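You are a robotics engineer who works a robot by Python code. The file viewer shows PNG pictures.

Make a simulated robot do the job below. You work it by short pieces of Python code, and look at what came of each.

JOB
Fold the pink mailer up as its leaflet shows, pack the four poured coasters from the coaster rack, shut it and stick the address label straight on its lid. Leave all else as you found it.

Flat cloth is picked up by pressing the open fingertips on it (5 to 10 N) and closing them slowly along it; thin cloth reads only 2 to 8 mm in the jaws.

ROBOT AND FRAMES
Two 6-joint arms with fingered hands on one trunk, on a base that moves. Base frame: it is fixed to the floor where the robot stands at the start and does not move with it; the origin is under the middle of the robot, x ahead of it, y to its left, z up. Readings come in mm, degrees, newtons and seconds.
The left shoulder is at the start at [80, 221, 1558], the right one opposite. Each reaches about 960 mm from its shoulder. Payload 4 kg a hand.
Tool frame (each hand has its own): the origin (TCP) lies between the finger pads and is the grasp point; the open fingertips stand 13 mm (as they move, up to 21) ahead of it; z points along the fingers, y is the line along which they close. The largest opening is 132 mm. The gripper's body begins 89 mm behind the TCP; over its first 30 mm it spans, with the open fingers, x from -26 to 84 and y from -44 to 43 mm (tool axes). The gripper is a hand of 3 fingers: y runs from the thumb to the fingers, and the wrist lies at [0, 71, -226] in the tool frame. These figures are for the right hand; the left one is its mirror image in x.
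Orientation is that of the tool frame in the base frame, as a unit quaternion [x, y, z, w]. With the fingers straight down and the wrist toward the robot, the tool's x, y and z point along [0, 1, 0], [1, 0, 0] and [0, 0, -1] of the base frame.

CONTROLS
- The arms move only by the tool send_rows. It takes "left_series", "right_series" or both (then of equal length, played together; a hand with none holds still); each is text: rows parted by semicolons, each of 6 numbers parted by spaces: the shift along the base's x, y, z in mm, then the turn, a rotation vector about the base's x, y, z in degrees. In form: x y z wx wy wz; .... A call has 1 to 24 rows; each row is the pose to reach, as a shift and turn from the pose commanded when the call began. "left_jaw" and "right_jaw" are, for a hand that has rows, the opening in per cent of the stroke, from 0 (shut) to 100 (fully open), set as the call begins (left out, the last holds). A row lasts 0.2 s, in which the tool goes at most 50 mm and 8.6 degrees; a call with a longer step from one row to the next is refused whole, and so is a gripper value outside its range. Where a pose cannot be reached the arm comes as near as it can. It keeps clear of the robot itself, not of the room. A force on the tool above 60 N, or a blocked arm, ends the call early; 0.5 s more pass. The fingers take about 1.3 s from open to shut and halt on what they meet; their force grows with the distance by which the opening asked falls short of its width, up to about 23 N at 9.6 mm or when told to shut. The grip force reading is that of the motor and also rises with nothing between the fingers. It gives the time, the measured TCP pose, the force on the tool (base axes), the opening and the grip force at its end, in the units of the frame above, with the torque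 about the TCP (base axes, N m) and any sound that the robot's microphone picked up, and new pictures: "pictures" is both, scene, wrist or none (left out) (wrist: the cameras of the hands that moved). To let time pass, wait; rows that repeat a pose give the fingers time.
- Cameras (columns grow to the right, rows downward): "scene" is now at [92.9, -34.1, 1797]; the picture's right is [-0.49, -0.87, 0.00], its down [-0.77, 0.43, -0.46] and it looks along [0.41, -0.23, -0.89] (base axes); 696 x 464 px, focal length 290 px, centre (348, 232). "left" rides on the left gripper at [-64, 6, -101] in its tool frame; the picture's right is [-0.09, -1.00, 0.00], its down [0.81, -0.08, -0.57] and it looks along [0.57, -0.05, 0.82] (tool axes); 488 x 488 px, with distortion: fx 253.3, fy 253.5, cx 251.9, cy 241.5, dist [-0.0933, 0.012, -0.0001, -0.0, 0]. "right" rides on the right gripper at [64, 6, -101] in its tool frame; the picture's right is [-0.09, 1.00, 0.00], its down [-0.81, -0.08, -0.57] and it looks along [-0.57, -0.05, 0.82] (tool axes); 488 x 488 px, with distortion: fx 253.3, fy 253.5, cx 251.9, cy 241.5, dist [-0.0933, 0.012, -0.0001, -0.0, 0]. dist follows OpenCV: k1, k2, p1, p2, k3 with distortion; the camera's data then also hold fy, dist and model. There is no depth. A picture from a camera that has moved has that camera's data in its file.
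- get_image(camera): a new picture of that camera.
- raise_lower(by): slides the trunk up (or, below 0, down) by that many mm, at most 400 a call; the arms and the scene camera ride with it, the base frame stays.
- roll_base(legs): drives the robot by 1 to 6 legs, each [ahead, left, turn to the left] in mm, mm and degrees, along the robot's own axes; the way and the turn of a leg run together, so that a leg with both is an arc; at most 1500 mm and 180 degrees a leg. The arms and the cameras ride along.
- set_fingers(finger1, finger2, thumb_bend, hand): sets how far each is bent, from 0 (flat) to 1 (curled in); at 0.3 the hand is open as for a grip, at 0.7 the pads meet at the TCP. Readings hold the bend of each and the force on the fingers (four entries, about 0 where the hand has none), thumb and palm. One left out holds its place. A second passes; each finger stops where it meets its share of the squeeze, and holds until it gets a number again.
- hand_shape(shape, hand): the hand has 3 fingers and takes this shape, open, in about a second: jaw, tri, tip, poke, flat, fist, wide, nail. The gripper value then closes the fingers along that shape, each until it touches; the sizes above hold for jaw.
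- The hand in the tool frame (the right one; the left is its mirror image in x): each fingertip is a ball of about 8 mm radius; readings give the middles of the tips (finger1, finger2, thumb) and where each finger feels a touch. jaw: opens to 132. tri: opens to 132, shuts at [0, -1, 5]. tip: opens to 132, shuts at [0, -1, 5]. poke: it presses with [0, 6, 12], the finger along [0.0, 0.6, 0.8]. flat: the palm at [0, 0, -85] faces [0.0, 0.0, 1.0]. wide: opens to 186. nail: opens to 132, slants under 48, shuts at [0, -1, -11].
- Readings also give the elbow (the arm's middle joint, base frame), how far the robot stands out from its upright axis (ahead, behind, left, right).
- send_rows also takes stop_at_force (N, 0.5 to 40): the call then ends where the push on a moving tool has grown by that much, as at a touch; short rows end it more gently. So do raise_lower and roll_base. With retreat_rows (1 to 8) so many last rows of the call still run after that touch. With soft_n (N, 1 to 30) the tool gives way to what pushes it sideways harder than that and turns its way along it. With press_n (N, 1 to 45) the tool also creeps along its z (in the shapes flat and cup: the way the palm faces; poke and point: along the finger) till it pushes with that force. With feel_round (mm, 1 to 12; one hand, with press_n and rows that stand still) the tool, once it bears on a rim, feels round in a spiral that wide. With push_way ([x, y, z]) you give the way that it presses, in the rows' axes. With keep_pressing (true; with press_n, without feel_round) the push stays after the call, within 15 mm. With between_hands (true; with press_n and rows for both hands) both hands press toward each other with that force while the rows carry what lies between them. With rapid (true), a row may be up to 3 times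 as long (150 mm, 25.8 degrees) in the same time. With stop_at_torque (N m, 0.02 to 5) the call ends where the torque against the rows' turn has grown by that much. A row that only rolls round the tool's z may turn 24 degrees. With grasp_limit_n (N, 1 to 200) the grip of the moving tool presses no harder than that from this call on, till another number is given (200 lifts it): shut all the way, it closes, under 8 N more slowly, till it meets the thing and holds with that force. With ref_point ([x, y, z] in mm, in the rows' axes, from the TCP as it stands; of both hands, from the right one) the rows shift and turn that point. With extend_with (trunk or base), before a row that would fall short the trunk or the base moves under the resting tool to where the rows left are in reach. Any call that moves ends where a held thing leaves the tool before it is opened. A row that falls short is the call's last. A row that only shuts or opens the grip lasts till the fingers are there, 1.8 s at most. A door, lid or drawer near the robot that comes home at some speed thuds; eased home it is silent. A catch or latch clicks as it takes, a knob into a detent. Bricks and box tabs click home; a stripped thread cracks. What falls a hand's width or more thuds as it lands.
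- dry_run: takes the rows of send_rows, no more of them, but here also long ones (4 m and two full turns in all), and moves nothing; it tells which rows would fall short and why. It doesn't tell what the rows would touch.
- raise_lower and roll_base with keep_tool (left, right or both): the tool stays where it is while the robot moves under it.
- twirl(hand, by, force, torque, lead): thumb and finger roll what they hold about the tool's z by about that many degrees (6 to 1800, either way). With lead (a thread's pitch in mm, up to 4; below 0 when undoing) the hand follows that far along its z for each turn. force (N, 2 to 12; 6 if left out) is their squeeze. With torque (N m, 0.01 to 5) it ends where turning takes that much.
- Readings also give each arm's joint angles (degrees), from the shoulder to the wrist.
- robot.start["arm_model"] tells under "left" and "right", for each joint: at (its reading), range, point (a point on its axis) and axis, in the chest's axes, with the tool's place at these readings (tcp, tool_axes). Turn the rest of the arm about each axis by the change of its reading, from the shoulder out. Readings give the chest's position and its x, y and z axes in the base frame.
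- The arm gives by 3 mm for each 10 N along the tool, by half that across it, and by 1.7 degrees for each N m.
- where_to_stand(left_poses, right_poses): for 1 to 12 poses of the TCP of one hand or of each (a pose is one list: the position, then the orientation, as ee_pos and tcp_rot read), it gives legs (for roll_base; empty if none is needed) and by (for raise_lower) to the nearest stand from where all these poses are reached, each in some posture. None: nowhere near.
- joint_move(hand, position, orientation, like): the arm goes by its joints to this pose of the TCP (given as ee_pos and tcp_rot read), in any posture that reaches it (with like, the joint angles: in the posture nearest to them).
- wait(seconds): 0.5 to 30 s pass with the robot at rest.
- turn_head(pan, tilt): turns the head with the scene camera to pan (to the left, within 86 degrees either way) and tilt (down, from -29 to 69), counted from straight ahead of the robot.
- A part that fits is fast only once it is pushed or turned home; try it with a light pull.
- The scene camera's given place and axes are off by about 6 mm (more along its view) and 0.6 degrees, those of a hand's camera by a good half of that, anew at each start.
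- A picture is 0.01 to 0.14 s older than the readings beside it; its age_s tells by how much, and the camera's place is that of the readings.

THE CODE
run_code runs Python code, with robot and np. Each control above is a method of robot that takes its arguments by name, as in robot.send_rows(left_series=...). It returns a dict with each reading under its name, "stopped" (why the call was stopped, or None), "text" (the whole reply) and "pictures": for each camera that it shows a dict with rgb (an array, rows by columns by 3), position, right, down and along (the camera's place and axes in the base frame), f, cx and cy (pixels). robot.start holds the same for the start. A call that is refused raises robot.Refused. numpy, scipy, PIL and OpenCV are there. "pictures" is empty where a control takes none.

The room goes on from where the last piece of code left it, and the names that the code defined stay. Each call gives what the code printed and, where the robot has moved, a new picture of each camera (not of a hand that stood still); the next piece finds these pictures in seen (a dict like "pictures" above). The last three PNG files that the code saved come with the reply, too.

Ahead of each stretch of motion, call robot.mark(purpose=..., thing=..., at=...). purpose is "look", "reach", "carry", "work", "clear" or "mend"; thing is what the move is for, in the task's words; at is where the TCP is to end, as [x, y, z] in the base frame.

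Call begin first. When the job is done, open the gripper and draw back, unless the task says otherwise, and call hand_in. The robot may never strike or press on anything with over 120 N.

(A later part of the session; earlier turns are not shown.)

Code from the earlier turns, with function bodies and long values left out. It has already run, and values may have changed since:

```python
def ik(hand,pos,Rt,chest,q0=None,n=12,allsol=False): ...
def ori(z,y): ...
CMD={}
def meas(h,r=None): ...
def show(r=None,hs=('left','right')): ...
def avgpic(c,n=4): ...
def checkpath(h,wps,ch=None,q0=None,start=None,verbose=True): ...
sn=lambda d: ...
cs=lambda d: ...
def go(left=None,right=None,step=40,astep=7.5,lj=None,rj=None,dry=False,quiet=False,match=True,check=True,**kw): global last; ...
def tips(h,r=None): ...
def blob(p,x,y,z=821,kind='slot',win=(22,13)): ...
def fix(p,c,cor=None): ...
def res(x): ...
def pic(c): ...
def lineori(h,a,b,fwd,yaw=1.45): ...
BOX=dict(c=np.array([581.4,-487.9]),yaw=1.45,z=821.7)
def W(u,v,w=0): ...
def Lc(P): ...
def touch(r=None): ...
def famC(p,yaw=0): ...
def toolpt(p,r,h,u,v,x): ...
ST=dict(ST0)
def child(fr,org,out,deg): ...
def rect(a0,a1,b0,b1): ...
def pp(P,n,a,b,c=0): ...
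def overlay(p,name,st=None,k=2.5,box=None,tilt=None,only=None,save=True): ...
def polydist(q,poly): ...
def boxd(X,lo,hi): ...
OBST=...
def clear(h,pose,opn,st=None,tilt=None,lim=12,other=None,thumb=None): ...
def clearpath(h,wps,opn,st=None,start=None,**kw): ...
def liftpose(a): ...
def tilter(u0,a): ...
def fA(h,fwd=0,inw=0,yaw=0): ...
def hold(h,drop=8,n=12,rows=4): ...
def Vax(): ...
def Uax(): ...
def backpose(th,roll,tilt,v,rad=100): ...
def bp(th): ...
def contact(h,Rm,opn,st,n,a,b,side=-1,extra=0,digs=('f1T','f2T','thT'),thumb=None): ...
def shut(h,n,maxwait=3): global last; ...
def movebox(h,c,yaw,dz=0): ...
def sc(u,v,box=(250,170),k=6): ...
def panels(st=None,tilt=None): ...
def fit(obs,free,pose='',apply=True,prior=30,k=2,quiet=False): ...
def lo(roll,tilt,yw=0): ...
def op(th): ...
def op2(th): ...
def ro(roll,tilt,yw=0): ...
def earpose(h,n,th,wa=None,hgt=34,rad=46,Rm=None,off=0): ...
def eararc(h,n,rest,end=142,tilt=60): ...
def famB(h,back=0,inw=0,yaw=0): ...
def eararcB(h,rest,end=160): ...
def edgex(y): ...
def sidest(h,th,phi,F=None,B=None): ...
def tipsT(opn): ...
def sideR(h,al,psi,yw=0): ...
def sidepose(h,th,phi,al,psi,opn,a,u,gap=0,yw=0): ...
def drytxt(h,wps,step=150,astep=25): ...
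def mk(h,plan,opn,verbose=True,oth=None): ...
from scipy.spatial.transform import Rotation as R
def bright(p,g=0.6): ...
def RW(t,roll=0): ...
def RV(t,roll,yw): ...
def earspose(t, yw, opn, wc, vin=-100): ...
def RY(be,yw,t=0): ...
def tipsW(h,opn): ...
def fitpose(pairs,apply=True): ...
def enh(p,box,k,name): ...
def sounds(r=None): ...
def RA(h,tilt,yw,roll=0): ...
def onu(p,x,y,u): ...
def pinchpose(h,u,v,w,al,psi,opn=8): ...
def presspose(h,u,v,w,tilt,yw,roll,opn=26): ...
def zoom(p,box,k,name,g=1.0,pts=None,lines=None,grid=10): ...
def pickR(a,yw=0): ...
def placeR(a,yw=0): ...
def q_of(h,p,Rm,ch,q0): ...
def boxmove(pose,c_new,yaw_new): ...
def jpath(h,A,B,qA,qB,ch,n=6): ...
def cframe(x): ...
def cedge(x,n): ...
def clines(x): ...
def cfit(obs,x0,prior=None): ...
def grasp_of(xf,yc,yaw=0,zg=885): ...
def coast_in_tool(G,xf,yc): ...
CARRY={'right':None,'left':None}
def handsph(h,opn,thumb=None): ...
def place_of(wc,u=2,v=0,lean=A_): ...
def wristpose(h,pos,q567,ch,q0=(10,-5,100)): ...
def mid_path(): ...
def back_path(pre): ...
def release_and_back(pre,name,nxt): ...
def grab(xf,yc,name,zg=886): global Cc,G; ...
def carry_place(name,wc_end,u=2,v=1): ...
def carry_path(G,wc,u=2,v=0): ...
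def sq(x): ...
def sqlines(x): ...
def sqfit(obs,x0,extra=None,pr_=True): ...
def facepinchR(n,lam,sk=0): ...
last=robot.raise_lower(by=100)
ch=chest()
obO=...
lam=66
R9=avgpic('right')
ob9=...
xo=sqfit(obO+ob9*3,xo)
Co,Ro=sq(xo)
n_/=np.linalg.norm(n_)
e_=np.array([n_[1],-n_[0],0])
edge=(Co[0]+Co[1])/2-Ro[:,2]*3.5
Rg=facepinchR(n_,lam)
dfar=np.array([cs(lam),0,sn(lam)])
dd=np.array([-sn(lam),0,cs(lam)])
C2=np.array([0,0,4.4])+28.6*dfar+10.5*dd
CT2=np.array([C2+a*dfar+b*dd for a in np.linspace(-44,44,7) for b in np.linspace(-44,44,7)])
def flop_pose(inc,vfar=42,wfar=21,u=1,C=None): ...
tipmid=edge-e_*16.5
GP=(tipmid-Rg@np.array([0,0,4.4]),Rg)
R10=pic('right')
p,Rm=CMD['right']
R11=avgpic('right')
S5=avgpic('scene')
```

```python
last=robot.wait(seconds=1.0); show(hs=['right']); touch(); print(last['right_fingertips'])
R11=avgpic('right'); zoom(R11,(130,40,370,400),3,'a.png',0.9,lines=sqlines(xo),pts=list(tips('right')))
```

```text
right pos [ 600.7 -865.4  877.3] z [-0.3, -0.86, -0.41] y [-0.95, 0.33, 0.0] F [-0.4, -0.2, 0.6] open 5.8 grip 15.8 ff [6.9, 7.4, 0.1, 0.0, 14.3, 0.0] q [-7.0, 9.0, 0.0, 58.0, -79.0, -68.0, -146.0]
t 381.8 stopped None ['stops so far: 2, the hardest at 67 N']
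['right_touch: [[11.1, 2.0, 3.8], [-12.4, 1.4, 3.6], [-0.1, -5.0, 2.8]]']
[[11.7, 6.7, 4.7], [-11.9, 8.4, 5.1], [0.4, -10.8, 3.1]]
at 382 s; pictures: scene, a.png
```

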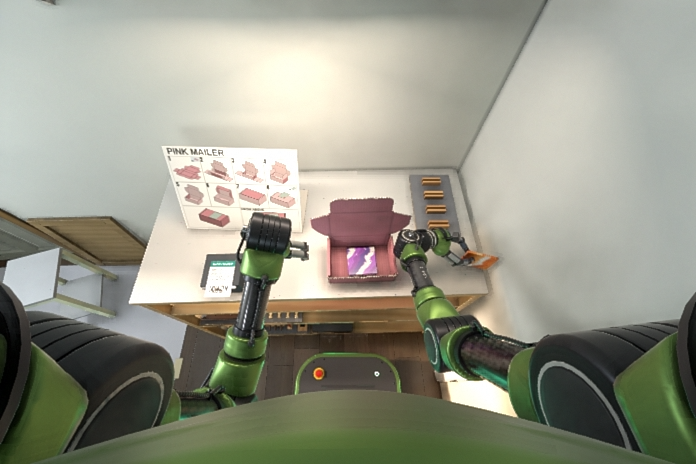

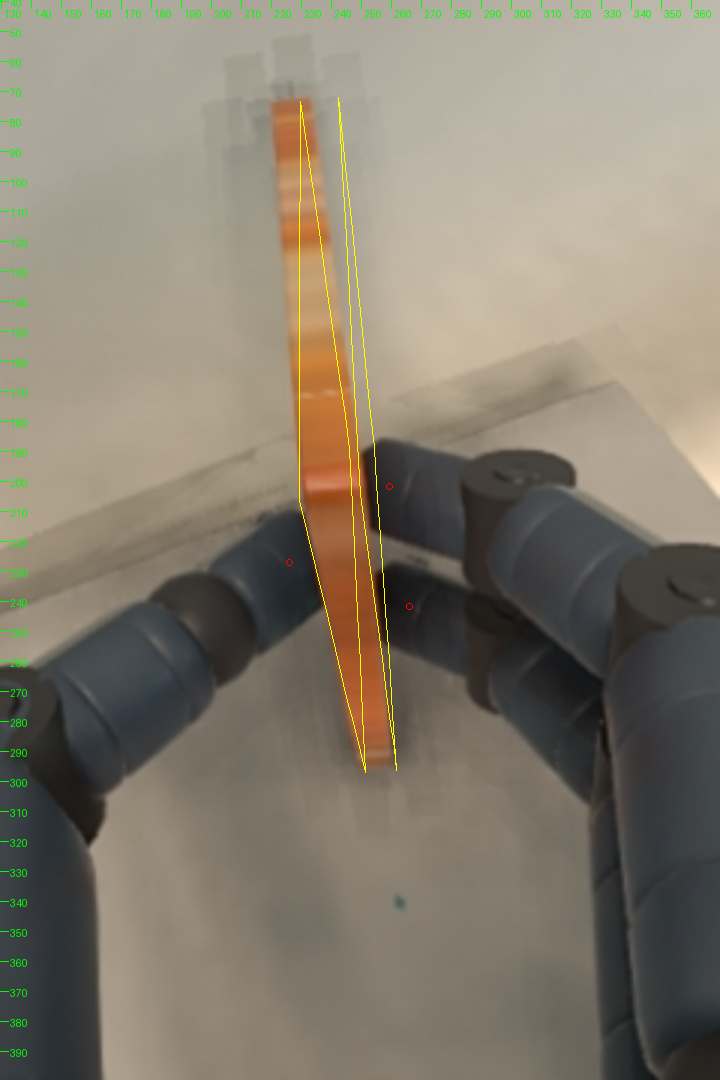

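```python
OBST.pop('orange',None)
C2=np.array([0,-1.5,4.4])+30.6*dfar+8.5*dd
CT2=np.array([C2+a*dfar+b*dd for a in np.linspace(-44,44,7) for b in np.linspace(-44,44,7)])
CARRY['right']=CT2
for inc in (38,40,42,44):
    fp=flop_pose(inc,39); print(inc,Lc(fp[0]).round(),q_of('right',*fp,ch,[-3,3,0,90,12,-94,-89]),clear('right',fp,7,lim=14),clear('right',fp,24,lim=8))
fp=flop_pose(41,39); fa=(fp[0]+[0,0,55]-Vax()*12,fp[1])
qa=ik('right',*fa,ch,q0=[-3,3,0,90,12,-94,-89])[1]
p,Rm=CMD['right']; l1=(p+e_*14+[0,0,14],Rm,7); l2=(p+e_*32+[0,0,66],Rm,22)
q0=ik('right',*l2[:2],ch,q0=last['right_joint angles'])[1]
w=[l1,l2]+[wristpose('right',p_,q0[4:]+(qa[4:]-q0[4:])*t,ch) for p_,t in (((590,-790,975),.25),((582,-725,995),.5),((584,-640,995),.75))]+[fa]
for a in w: print(a[0].round(),a[1][:,2].round(2),(a[0]+a[1]@[0,71,-226]).round(),clear('right',a,7,lim=25))
clearpath('right',w[1:],7,start=l1[:2],lim=30,other=(meas('left'),26)); checkpath('right',w)
CARRY['right']=None
```

```text
38 [ -9. -23.  76.] (np.float64(0.0), [-5, -12, 0, 100, 9, -70, -72]) {'eFR': (9, 'th0'), 'oR': (10, 'th0'), 'sR': (2, 'th0'), 'iR': (2, 'th0')} {'eFR': (5, 'th0'), 'oR': (7, 'th0'), 'sR': (-1, 'th0'), 'iR': (-1, 'th0')}
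40 [ -9. -21.  78.] (np.float64(0.0), [-7, -12, 0, 101, 6, -71, -70]) {'eFR': (13, 'th0'), 'oR': (14, 'th0'), 'sR': (7, 'th0'), 'iR': (7, 'th0')} {'sR': (4, 'th0'), 'iR': (3, 'th0')}
42 [ -9. -19.  80.] (np.float64(0.0), [-9, -12, 0, 102, 4, -72, -68]) {'sR': (11, 'th0'), 'iR': (11, 'th0')} {'iR': (8, 'th1')}
44 [ -9. -17.  82.] (np.float64(0.0), [-10, -12, 0, 103, 1, -73, -66]) {} {}
[ 605. -853.  892.] [-0.29 -0.87 -0.41] [ 604. -635.  984.] {'wR': (25, 'body'), 'table': (13, 'load')}
[ 610. -836.  944.] [-0.29 -0.87 -0.41] [ 609. -618. 1036.] {'wR': (20, 'body')}
[ 590. -790.  975.] [-0.02 -0.44 -0.9 ] [ 543. -647. 1158.] {}
[ 582. -725.  995.] [ 0.24  0.05 -0.97] [ 492. -674. 1208.] {}
[ 584. -640.  995.] [ 0.37  0.45 -0.81] [ 478. -679. 1203.] {'eFR': (24, 'load'), 'oR': (21, 'load'), 'sR': (18, 'load'), 'iR': (19, 'load')}
[ 594. -549.  956.] [ 0.37  0.71 -0.6 ] [ 508. -663. 1145.] {}
right clear {'lid': (25, 'load', 42), 'wR': (20, 'body', 3), 'table': (22, 'load', 0), 'tuck': (27, 'wrist', 4), 'oR': (21, 'load', 32), 'sR': (18, 'load', 32), 'iR': (19, 'load', 32), 'eFR': (24, 'load', 32), 'eBR': (29, 'load', 30), 'F': (24, 'load', 35), 'B': (27, 'load', 42)} of 43
right worst 0.0 end q [ -6. -12.   0. 111.   5. -80. -70.] min [ -11.  -16.    0.   59.  -79.  -81. -158.] max [ -3.   9.   0. 124.   5. -68. -70.]
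at 382 s; pictures: none, as the robot has not moved
```

```python
robot.mark(purpose='carry',thing='orange coaster',at=fp[0].tolist())
w[4]=(w[4][0]+[0,0,6],w[4][1])
go(right=w,step=35,astep=7.5,check=False); touch(); print(sounds())
def xpose(pose,C):  # square parameters from a hand pose
    p,Rm=pose; M=Rm@np.stack([-dfar,dd,np.cross(-dfar,dd)],1); n=M[:,2]
    return np.r_[p+Rm@C+n*3.5,R.from_matrix(M).as_rotvec(degrees=True)]
xh=xpose(meas('right'),C2)
R12=avgpic('right'); L12=avgpic('left'); S12=avgpic('scene')
zoom(R12,(100,0,400,400),3,'a.png',0.9,lines=sqlines(xh)); zoom(L12,(20,40,280,260),4,'b.png',0.9,lines=sqlines(xh)); zoom(S12,(320,220,420,300),10,'c.png',0.9,lines=sqlines(xh))
```

```text
right pos [ 594.6 -549.5  954.6] z [0.37, 0.71, -0.6] y [-0.04, 0.65, 0.76] F [-0.3, 0.2, -0.4] open 6.1 grip 16.1 ff [7.1, 6.8, 0.0, 0.1, 14.5, 0.1] q [-6.0, -12.0, 0.0, 111.0, 5.0, -80.0, -70.0]
t 388.7 stopped None ["right joints allow a turn about the tool's z of: [260.0, -70.0]", 'stops so far: 2, the hardest at 67 N']
['right_touch: [[10.3, 2.9, 3.9], [-11.8, 1.8, 3.8], [0.3, -4.7, 2.8]]']
[]
at 389 s; pictures: scene, right, a.png, b.png, c.png
```

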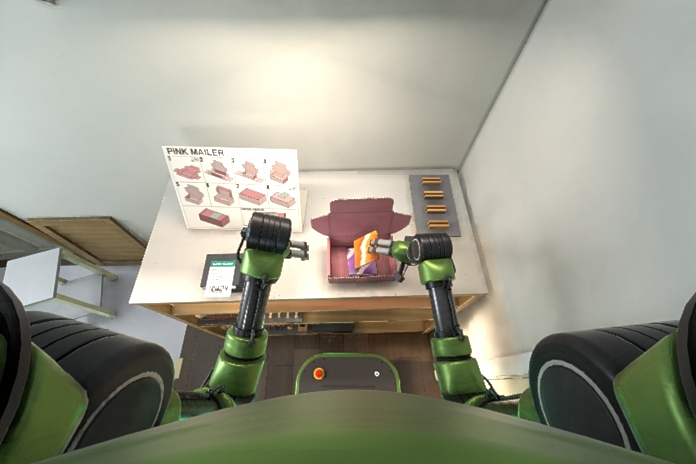

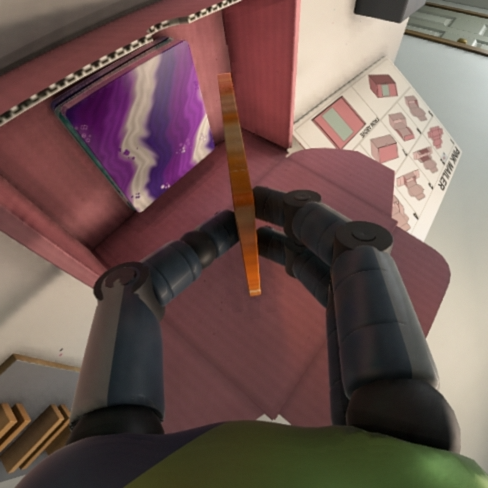

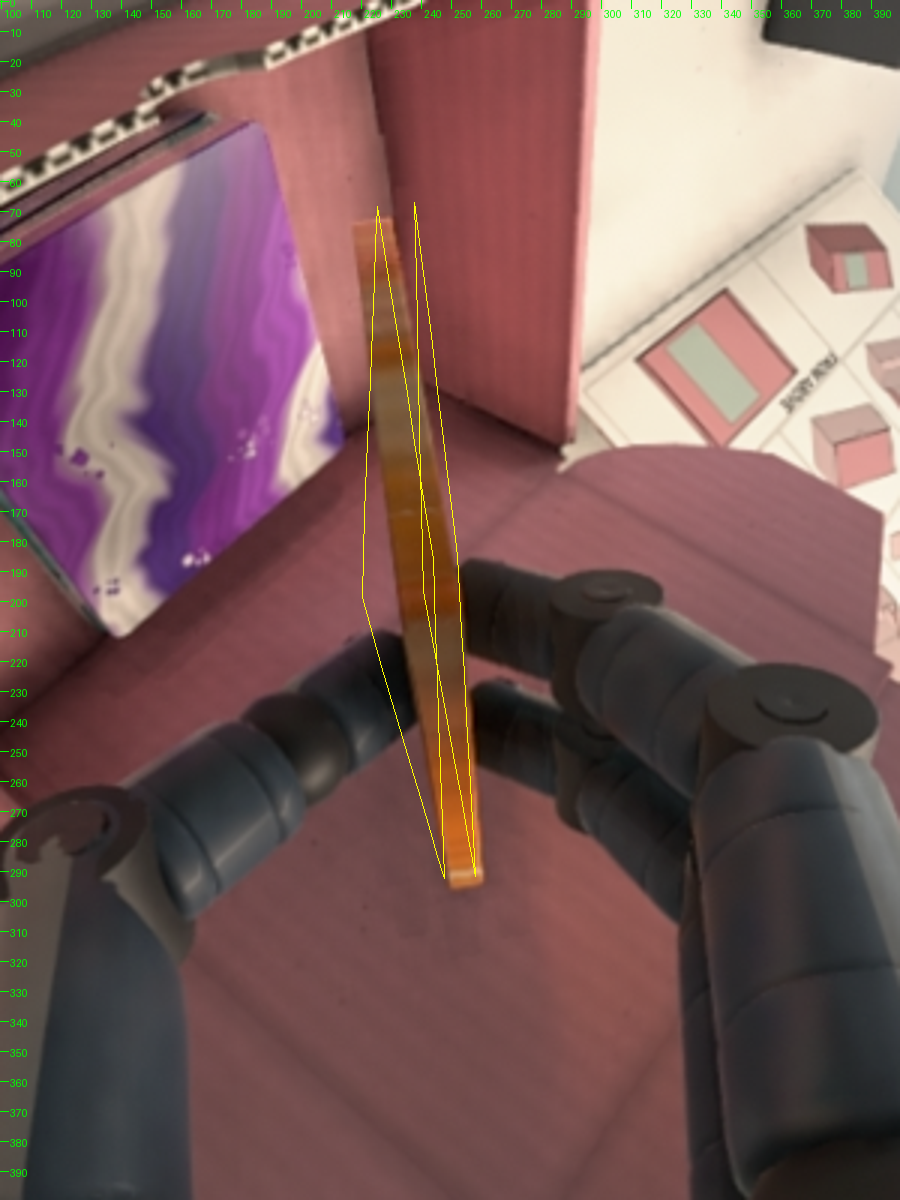

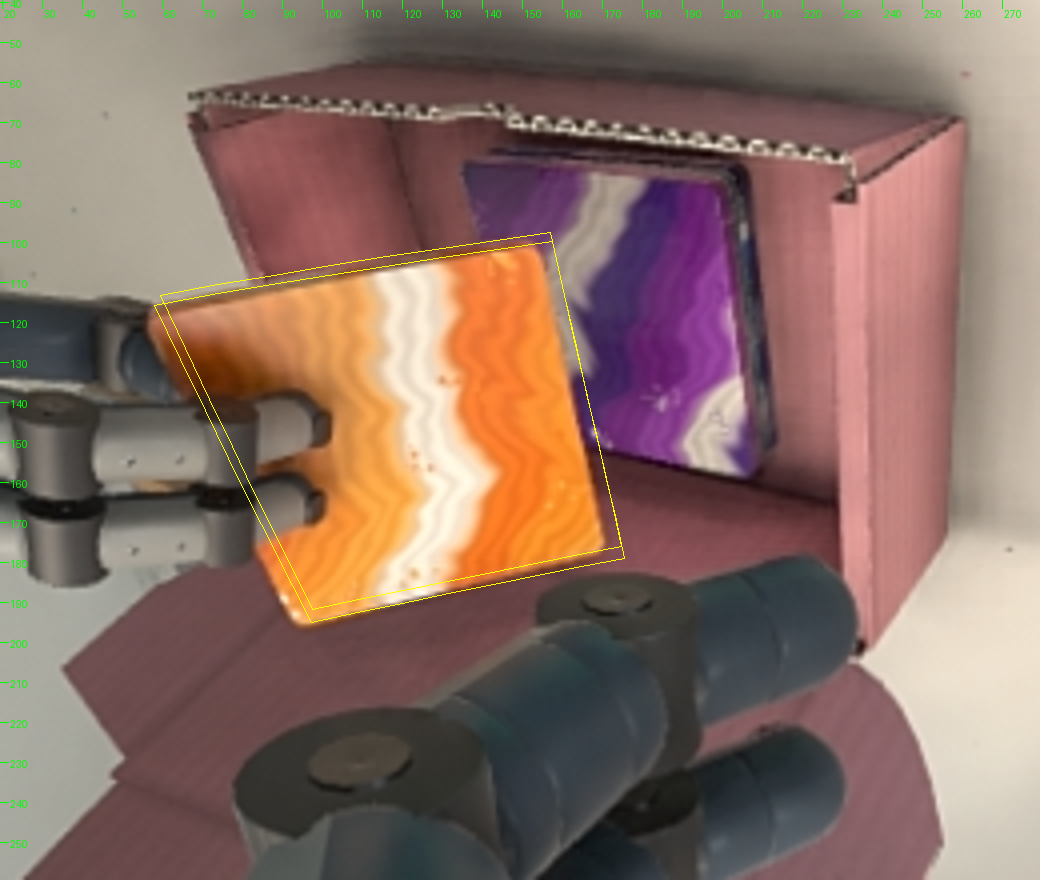

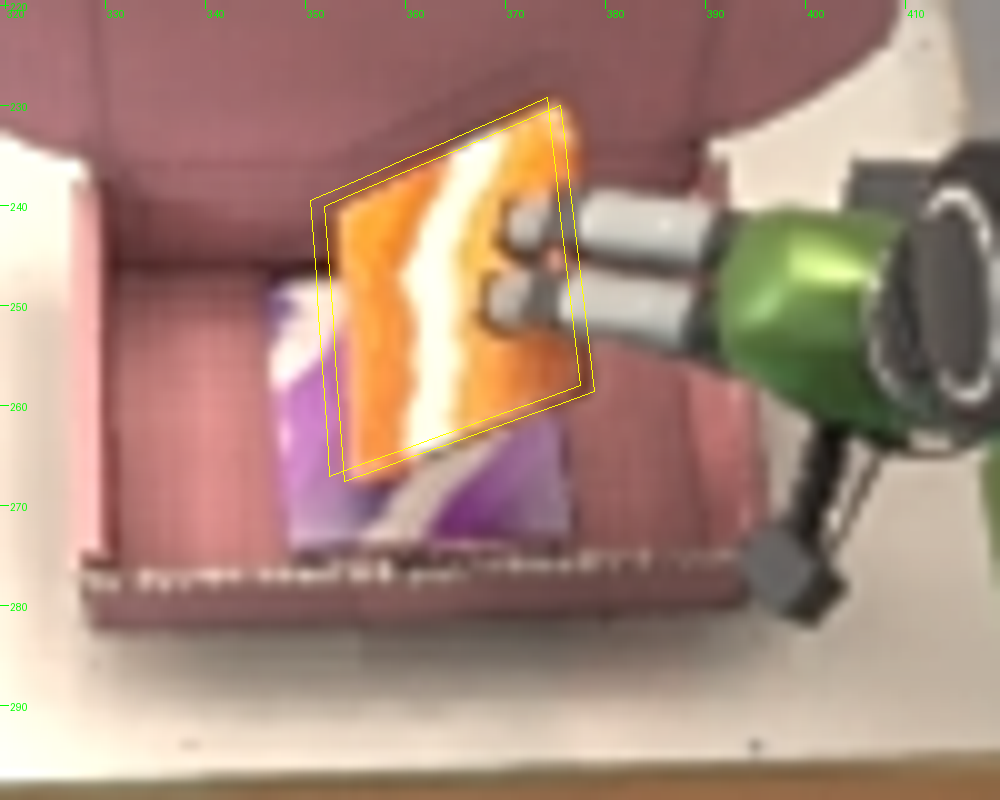

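```python
fp=flop_pose(40,43,21,u=1)
go(right=[(fp[0]+[0,0,12],fp[1],16)],quiet=True)
go(right=[(fp[0]+[0,0,-3],fp[1])],step=3,stop_at_force=2.5); touch(); print(Lc(meas('right')[0]),Lc(fp[0]))
xh=xpose(meas('right'),C2)
R12=avgpic('right'); L12=avgpic('left')
zoom(R12,(0,0,400,400),2,'a.png',0.9,lines=sqlines(xh)); zoom(L12,(20,40,280,260),4,'b.png',0.9,lines=sqlines(xh))
```

```text
right pos [ 596.3 -535.3  897.5] z [0.37, 0.72, -0.58] y [-0.04, 0.64, 0.77] F [0.2, -0.5, 1.4] open 6.3 grip 15.8 ff [9.0, 6.8, 0.0, 0.1, 15.1, 0.1] q [-8.0, -12.0, 0.0, 100.0, 6.0, -70.0, -69.0]
t 391.2 stopped None ["right joints allow a turn about the tool's z of: [270.0, -60.0]", 'stops so far: 2, the hardest at 67 N']
['right_touch: [[12.1, 2.2, 4.9], [-11.0, 0.7, 4.7], [0.0, -5.8, 3.0]]']
[ -6.68 -18.48  75.  ] [ -9.29 -16.77  77.68]
at 391 s; pictures: scene, right, a.png, b.png
```

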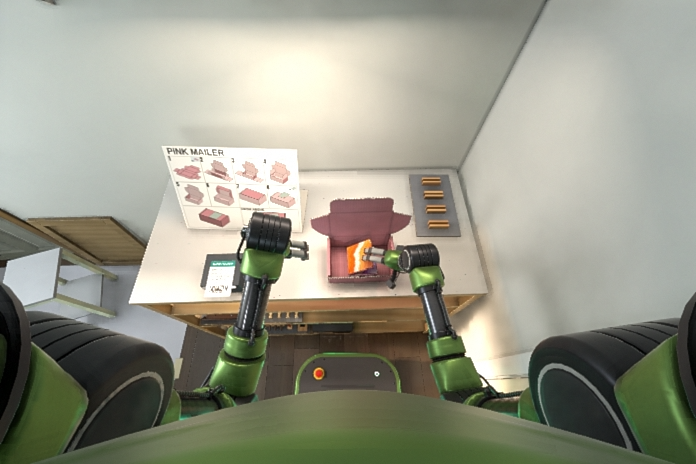

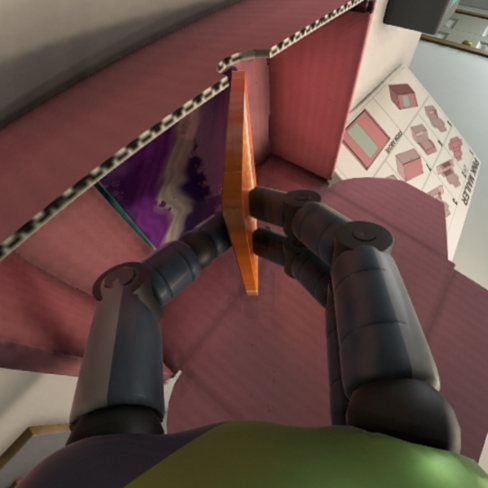

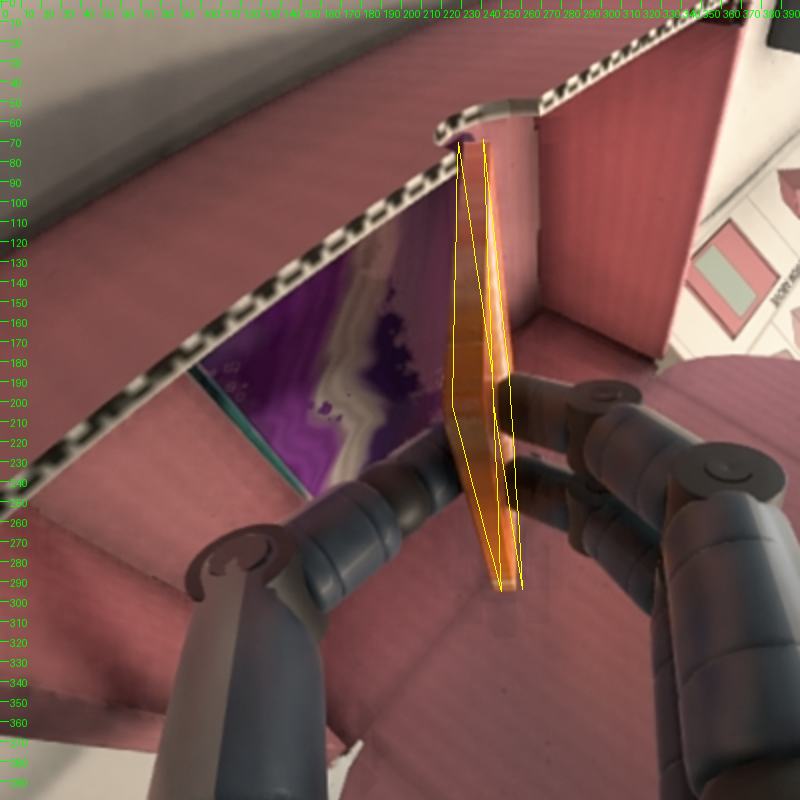

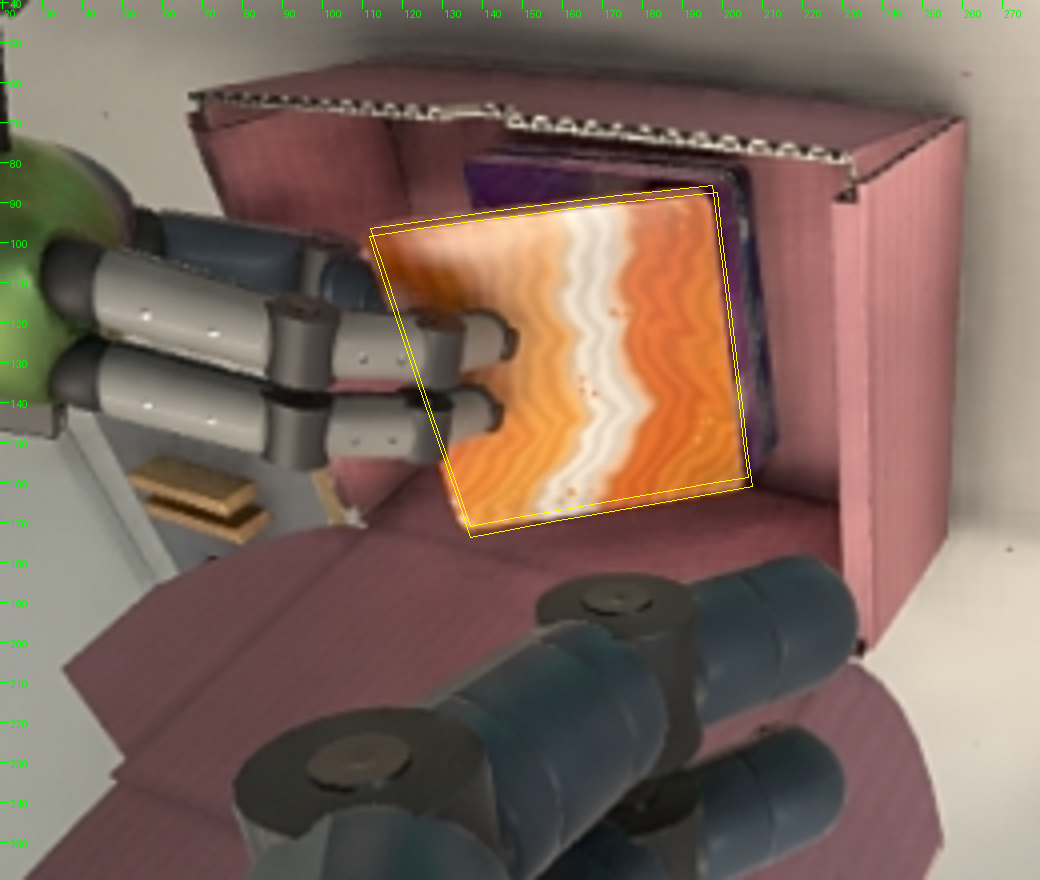

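```python
p,Rm=CMD['right']; dw=-Vax()*cs(45)+np.array([0,0,sn(45)])
w=[(p+dw*3,Rm),(p+dw*34,Rm,16),(p+dw*70+[0,0,10],Rm,25)]
clearpath('right',w,26,lim=12)
robot.mark(purpose='clear',thing='orange coaster',at=w[-1][0].tolist())
go(right=[(None,None),(None,None)]+w[:1],rj=14,grasp_limit_n=200,check=False); touch(); print(sounds())
L13=pic('left'); zoom(L13,(20,40,280,260),4,'a.png',0.9)
try: go(right=w[1:],check=False)
except RuntimeError as e: print(e)
print(sounds())
L14=avgpic('left'); zoom(L14,(20,40,280,260),4,'b.png',0.9)
```

```text
right clear {'eFR': (8, 'th1', 2), 'oR': (8, 'th1', 2), 'sR': (1, 'th1', 2), 'iR': (1, 'th1', 2)} of 10
right pos [ 593.7 -535.9  897.3] z [0.37, 0.72, -0.59] y [-0.04, 0.64, 0.76] F [0.1, 0.1, -0.1] open 28.4 grip 0.1 ff [0.0, 0.1, 0.1, 0.0, 0.2, 0.1] q [-8.0, -12.0, 0.0, 101.0, 6.0, -70.0, -69.0]
t 393.0 stopped None ["right joints allow a turn about the tool's z of: [270.0, -60.0]", 'stops so far: 2, the hardest at 67 N']
[]
[]
right pos [ 596.7 -584.4  955.2] z [0.37, 0.72, -0.59] y [-0.04, 0.64, 0.76] F [0.0, 0.5, -0.1] open 25.0 grip 0.1 ff [0.0, 0.2, 0.0, 0.0, 0.0, 0.1] q [1.0, -12.0, 0.0, 111.0, 8.0, -80.0, -78.0]
t 394.3 stopped None ["right joints allow a turn about the tool's z of: [70.0, -70.0]", 'stops so far: 2, the hardest at 67 N']
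[]
at 394 s; pictures: scene, right, a.png, b.png
```

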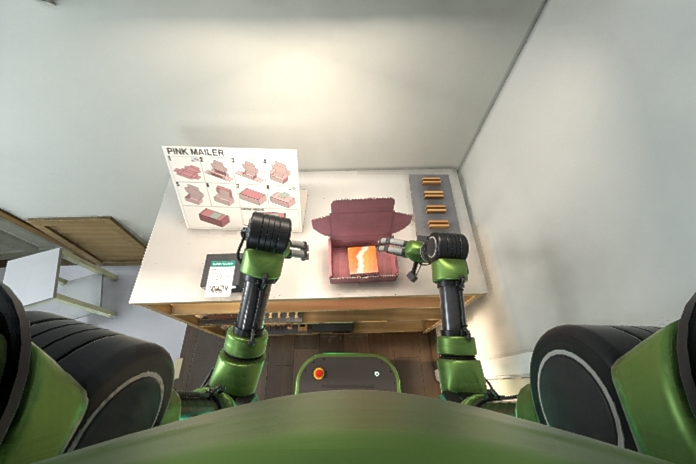

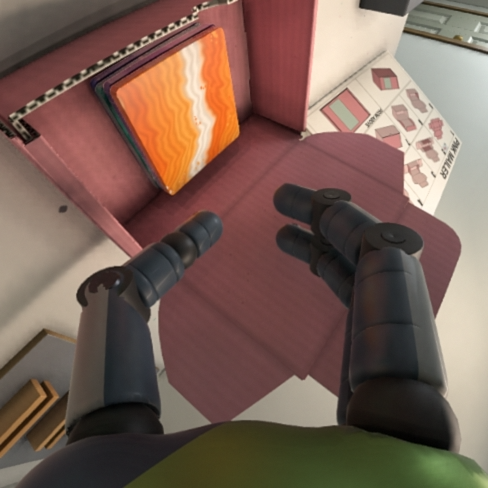

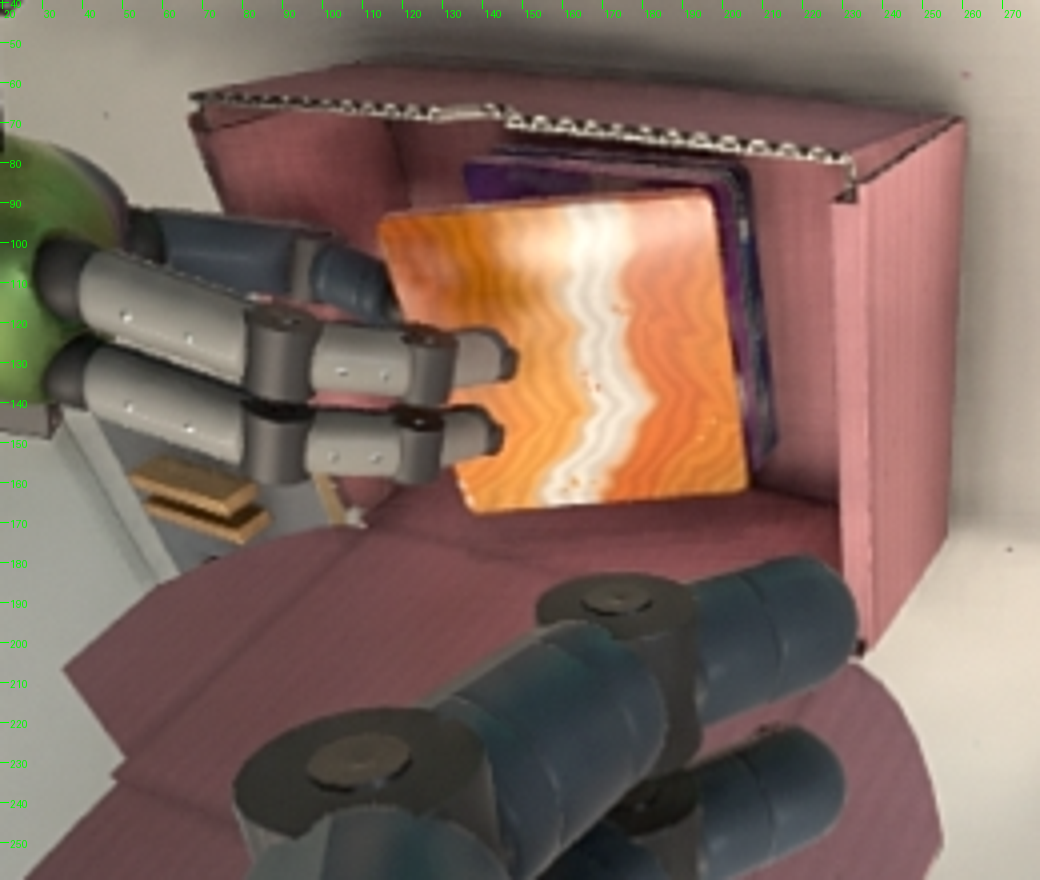

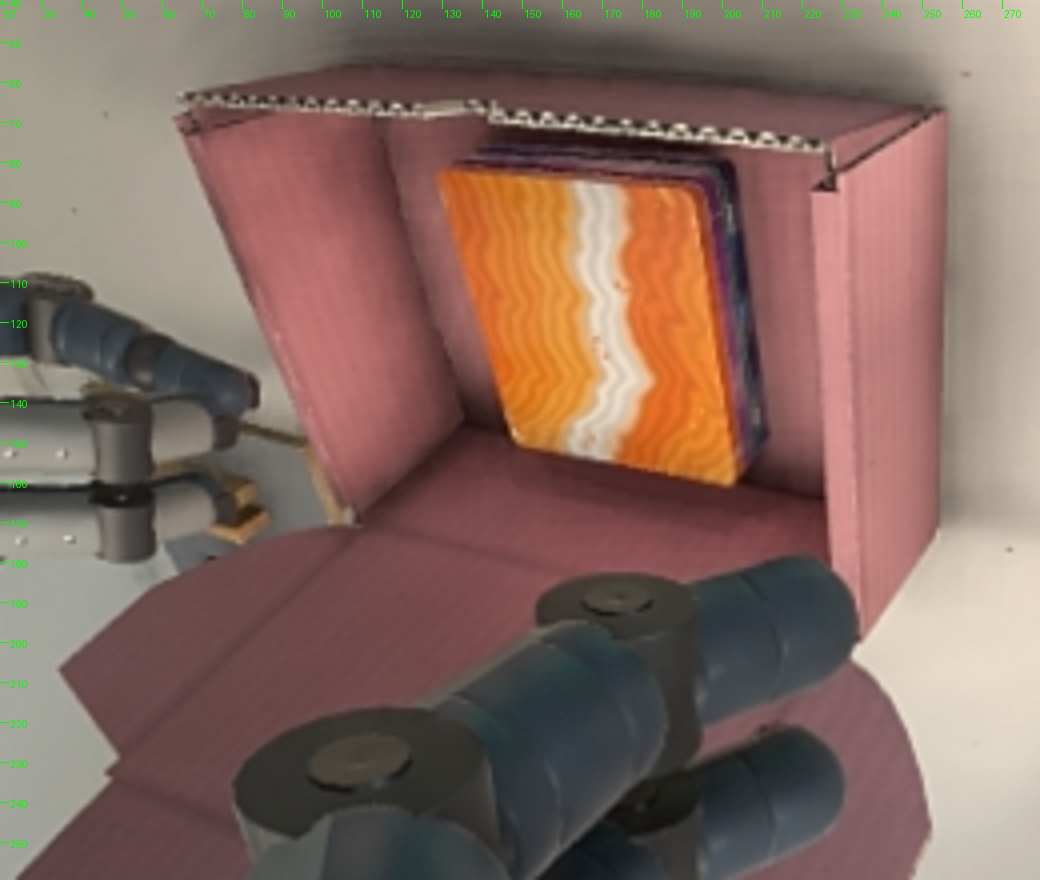

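```python
BOX['c']=np.array([601.,-521]); BOX['yaw']=3.5
S=avgpic('scene'); overlay(S,'a.png',k=8,box=(300,185,425,295))
R14=avgpic('right'); overlay(R14,'b.png',k=2); overlay(L14,'c.png',k=3,box=(0,30,300,330))
```

```text
at 394 s; pictures: a.png, b.png, c.png
```

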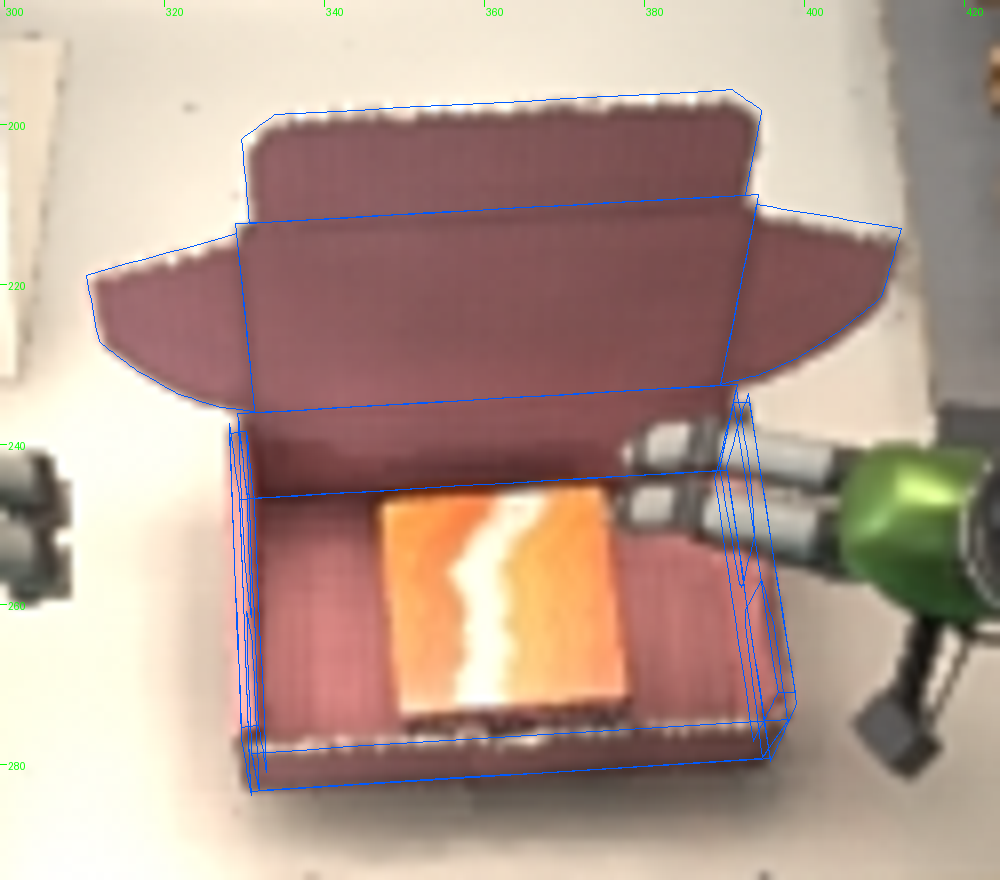

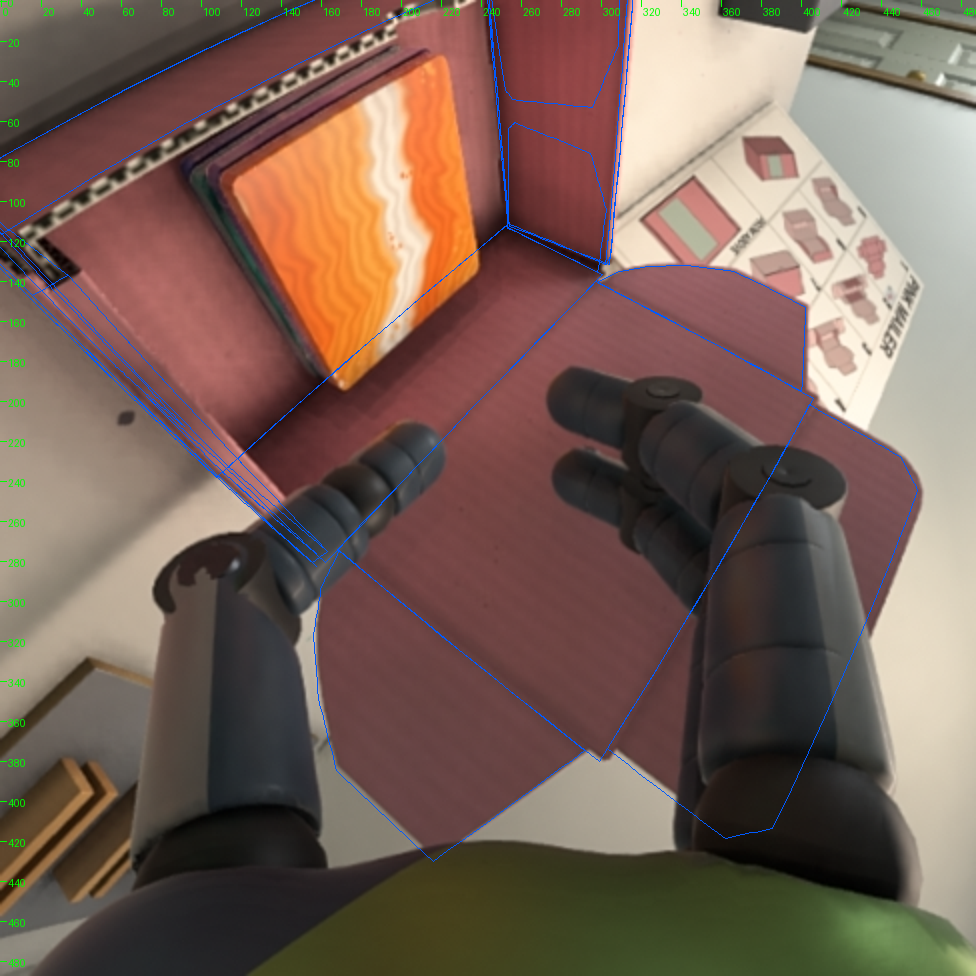

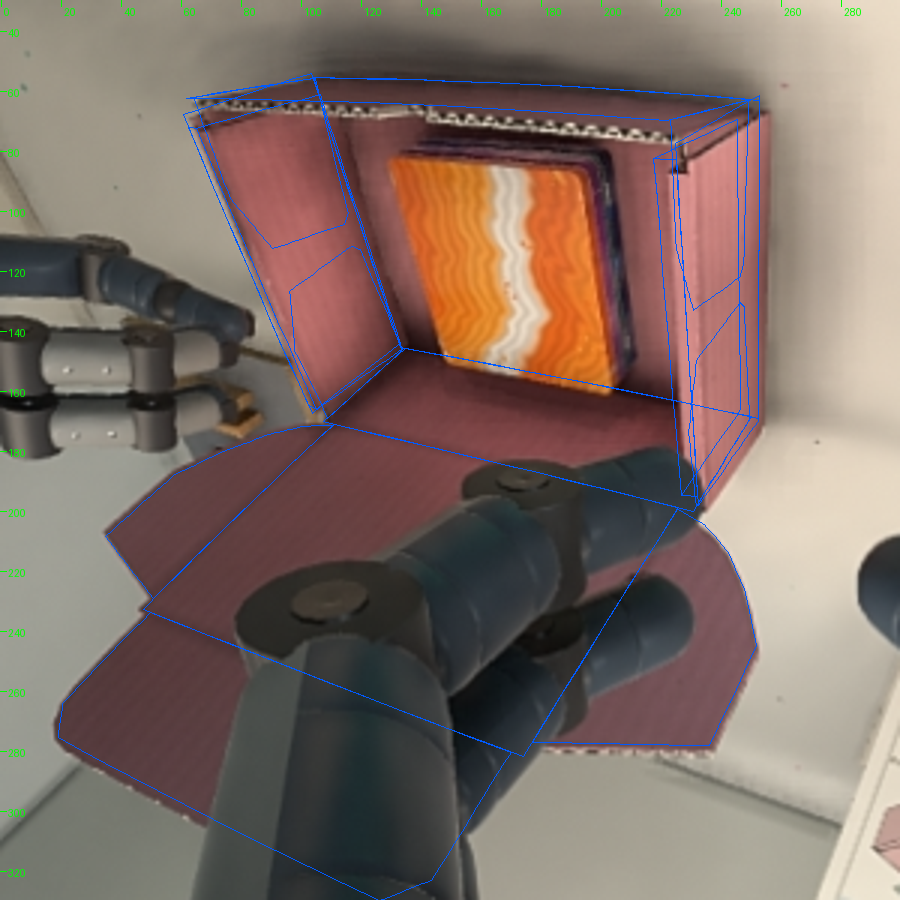

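```python
BOX['c']=np.array([601.5,-520.5]); BOX['yaw']=3.5
def lidst(gam,wing,tuck=0,B=None):
    B=ST['B'] if B is None else B
    return dict(B=B,lid=gam+90-B,wL=wing,wR=wing,tuck=tuck)
def wingpose(h,gam,wing,lead=0,kap=48,d=42,a=88,back=0,B=None):
    S='L' if h=='left' else 'R'
    O,A,Bx,N=panels(lidst(gam,wing,B=B))['w'+S][0]          # A: out along the wing, Bx: along the lid, N: inner face
    tip=O+A*d+Bx*a-N*1.5
    A2=cs(lead)*A+sn(lead)*N; N2=-sn(lead)*A+cs(lead)*N
    Rm=ori(-(sn(kap)*A2+cs(kap)*Bx),N2)
    return (tip-Rm@np.array([0,0,4.4+back]),Rm)
P=panels(lidst(-6,0)); print(P['wL'][0],P['wR'][0])
seq=[(-6,0,10),(-6,30,4),(-6,60,-6),(-4,96,-18),(15,96,-18),(40,93,-16)]
for cx,cz in ((131,1506),(61,1506)):
  c=np.array([cx,-472.7,cz]); print(c)
  for h in ('left','right'):
    q=[0,0,0,80,-55,-65,-150]
    for g,wg,ld in seq:
        ps=wingpose(h,g,wg,ld); e,q=q_of(h,*ps,c,q); o='left' if h=='right' else 'right'
        print(h,g,wg,ps[0].round(),'wrist',(ps[0]+ps[1]@[0,71,-226]).round(),e,q,clear(h,ps,4,lidst(g,wg),other=(wingpose(o,g,wg,ld),4),lim=14) if cx==61 else '')
```

```text
(array([ 668.85, -419.2 ,  890.13]), array([-0.06,  1.  ,  0.  ]), array([0.1 , 0.01, 0.99]), array([-0.99, -0.06,  0.1 ])) (array([ 680.69, -612.84,  890.13]), array([ 0.06, -1.  ,  0.  ]), array([0.1 , 0.01, 0.99]), array([-0.99, -0.06,  0.1 ]))
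[ 131.  -472.7 1506. ]
left -6 0 [ 677. -373.  980.] wrist [ 585. -226. 1141.] 0.0 [4, -1, 0, 99, 34, -54, -159] 
left -6 30 [ 655. -380.  983.] wrist [ 513. -289. 1149.] 0.0 [-7, -11, 0, 111, -3, -46, -116] 
left -6 60 [ 639. -397.  985.] wrist [ 476. -365. 1154.] 0.0 [-23, -14, 0, 113, -37, -60, -74] 
left -4 96 [ 630. -424.  984.] wrist [ 465. -468. 1147.] 0.0 [-40, -7, 0, 106, -55, -88, -45] 
left 15 96 [ 602. -426.  966.] wrist [ 392. -473. 1066.] 0.0 [-50, -13, 0, 98, -72, -85, -17] 
left 40 93 [ 576. -425.  931.] wrist [ 343. -471.  931.] 0.0 [-58, -9, 0, 70, -92, -93, 21] 
right -6 0 [ 694. -657.  980.] wrist [ 621. -815. 1141.] 13.6 [15, 7, 0, 91, 41, -66, -172] 
right -6 30 [ 671. -653.  983.] wrist [ 541. -761. 1149.] 0.0 [12, -6, 0, 106, 24, -51, -149] 
right -6 60 [ 654. -639.  985.] wrist [ 496. -690. 1154.] 0.0 [-1, -14, 0, 114, -11, -47, -108] 
right -4 96 [ 642. -613.  984.] wrist [ 472. -589. 1147.] 0.0 [-21, -15, 0, 113, -48, -68, -61] 
right 15 96 [ 614. -615.  966.] wrist [ 400. -593. 1066.] 0.0 [-27, -24, 0, 106, -73, -56, -24] 
right 40 93 [ 588. -619.  931.] wrist [ 352. -602.  931.] 0.0 [-32, -21, 0, 80, -110, -66, 29] 
[  61.  -472.7 1506. ]
left -6 0 [ 677. -373.  980.] wrist [ 585. -226. 1141.] 0.0 [3, 10, 0, 86, 34, -52, -160] {'wL': (-2, 'f2T')}
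left -6 30 [ 655. -380.  983.] wrist [ 513. -289. 1149.] 0.0 [-6, -1, 0, 100, -1, -46, -117] {'wL': (-1, 'f2T')}
left -6 60 [ 639. -397.  985.] wrist [ 476. -365. 1154.] 0.0 [-19, -4, 0, 104, -34, -58, -79] {'wL': (-1, 'f1T')}
left -4 96 [ 630. -424.  984.] wrist [ 465. -468. 1147.] 0.0 [-34, 2, 0, 97, -54, -83, -49] {'wL': (-3, 'f1T'), 'other': (1, 'wrist')}
left 15 96 [ 602. -426.  966.] wrist [ 392. -473. 1066.] 0.0 [-41, -6, 0, 91, -72, -76, -21] {'wL': (-3, 'f1T'), 'other': (1, 'wrist')}
left 40 93 [ 576. -425.  931.] wrist [ 343. -471.  931.] 0.0 [-47, -3, 0, 64, -98, -83, 22] {'F': (12, 'f11'), 'wL': (-3, 'f1T'), 'other': (11, 'wrist')}
right -6 0 [ 694. -657.  980.] wrist [ 621. -815. 1141.] 15.8 [13, 17, 0, 77, 41, -62, -172] {'wR': (-2, 'f2T')}
right -6 30 [ 671. -653.  983.] wrist [ 541. -761. 1149.] 0.0 [10, 4, 0, 94, 22, -50, -147] {'wR': (-1, 'f2T')}
right -6 60 [ 654. -639.  985.] wrist [ 496. -690. 1154.] 0.0 [0, -4, 0, 104, -11, -48, -108] {'wR': (-1, 'f1T')}
right -4 96 [ 642. -613.  984.] wrist [ 472. -589. 1147.] 0.0 [-17, -5, 0, 104, -46, -65, -64] {'wR': (-3, 'f1T'), 'other': (1, 'wrist')}
right 15 96 [ 614. -615.  966.] wrist [ 400. -593. 1066.] 0.0 [-21, -14, 0, 99, -70, -50, -30] {'wR': (-3, 'f1T'), 'other': (1, 'wrist')}
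right 40 93 [ 588. -619.  931.] wrist [ 352. -602.  931.] 0.0 [-23, -13, 0, 73, -116, -58, 30] {'F': (12, 'f11'), 'wR': (-3, 'f1T'), 'other': (11, 'wrist')}
at 394 s; pictures: none, as the robot has not moved
```

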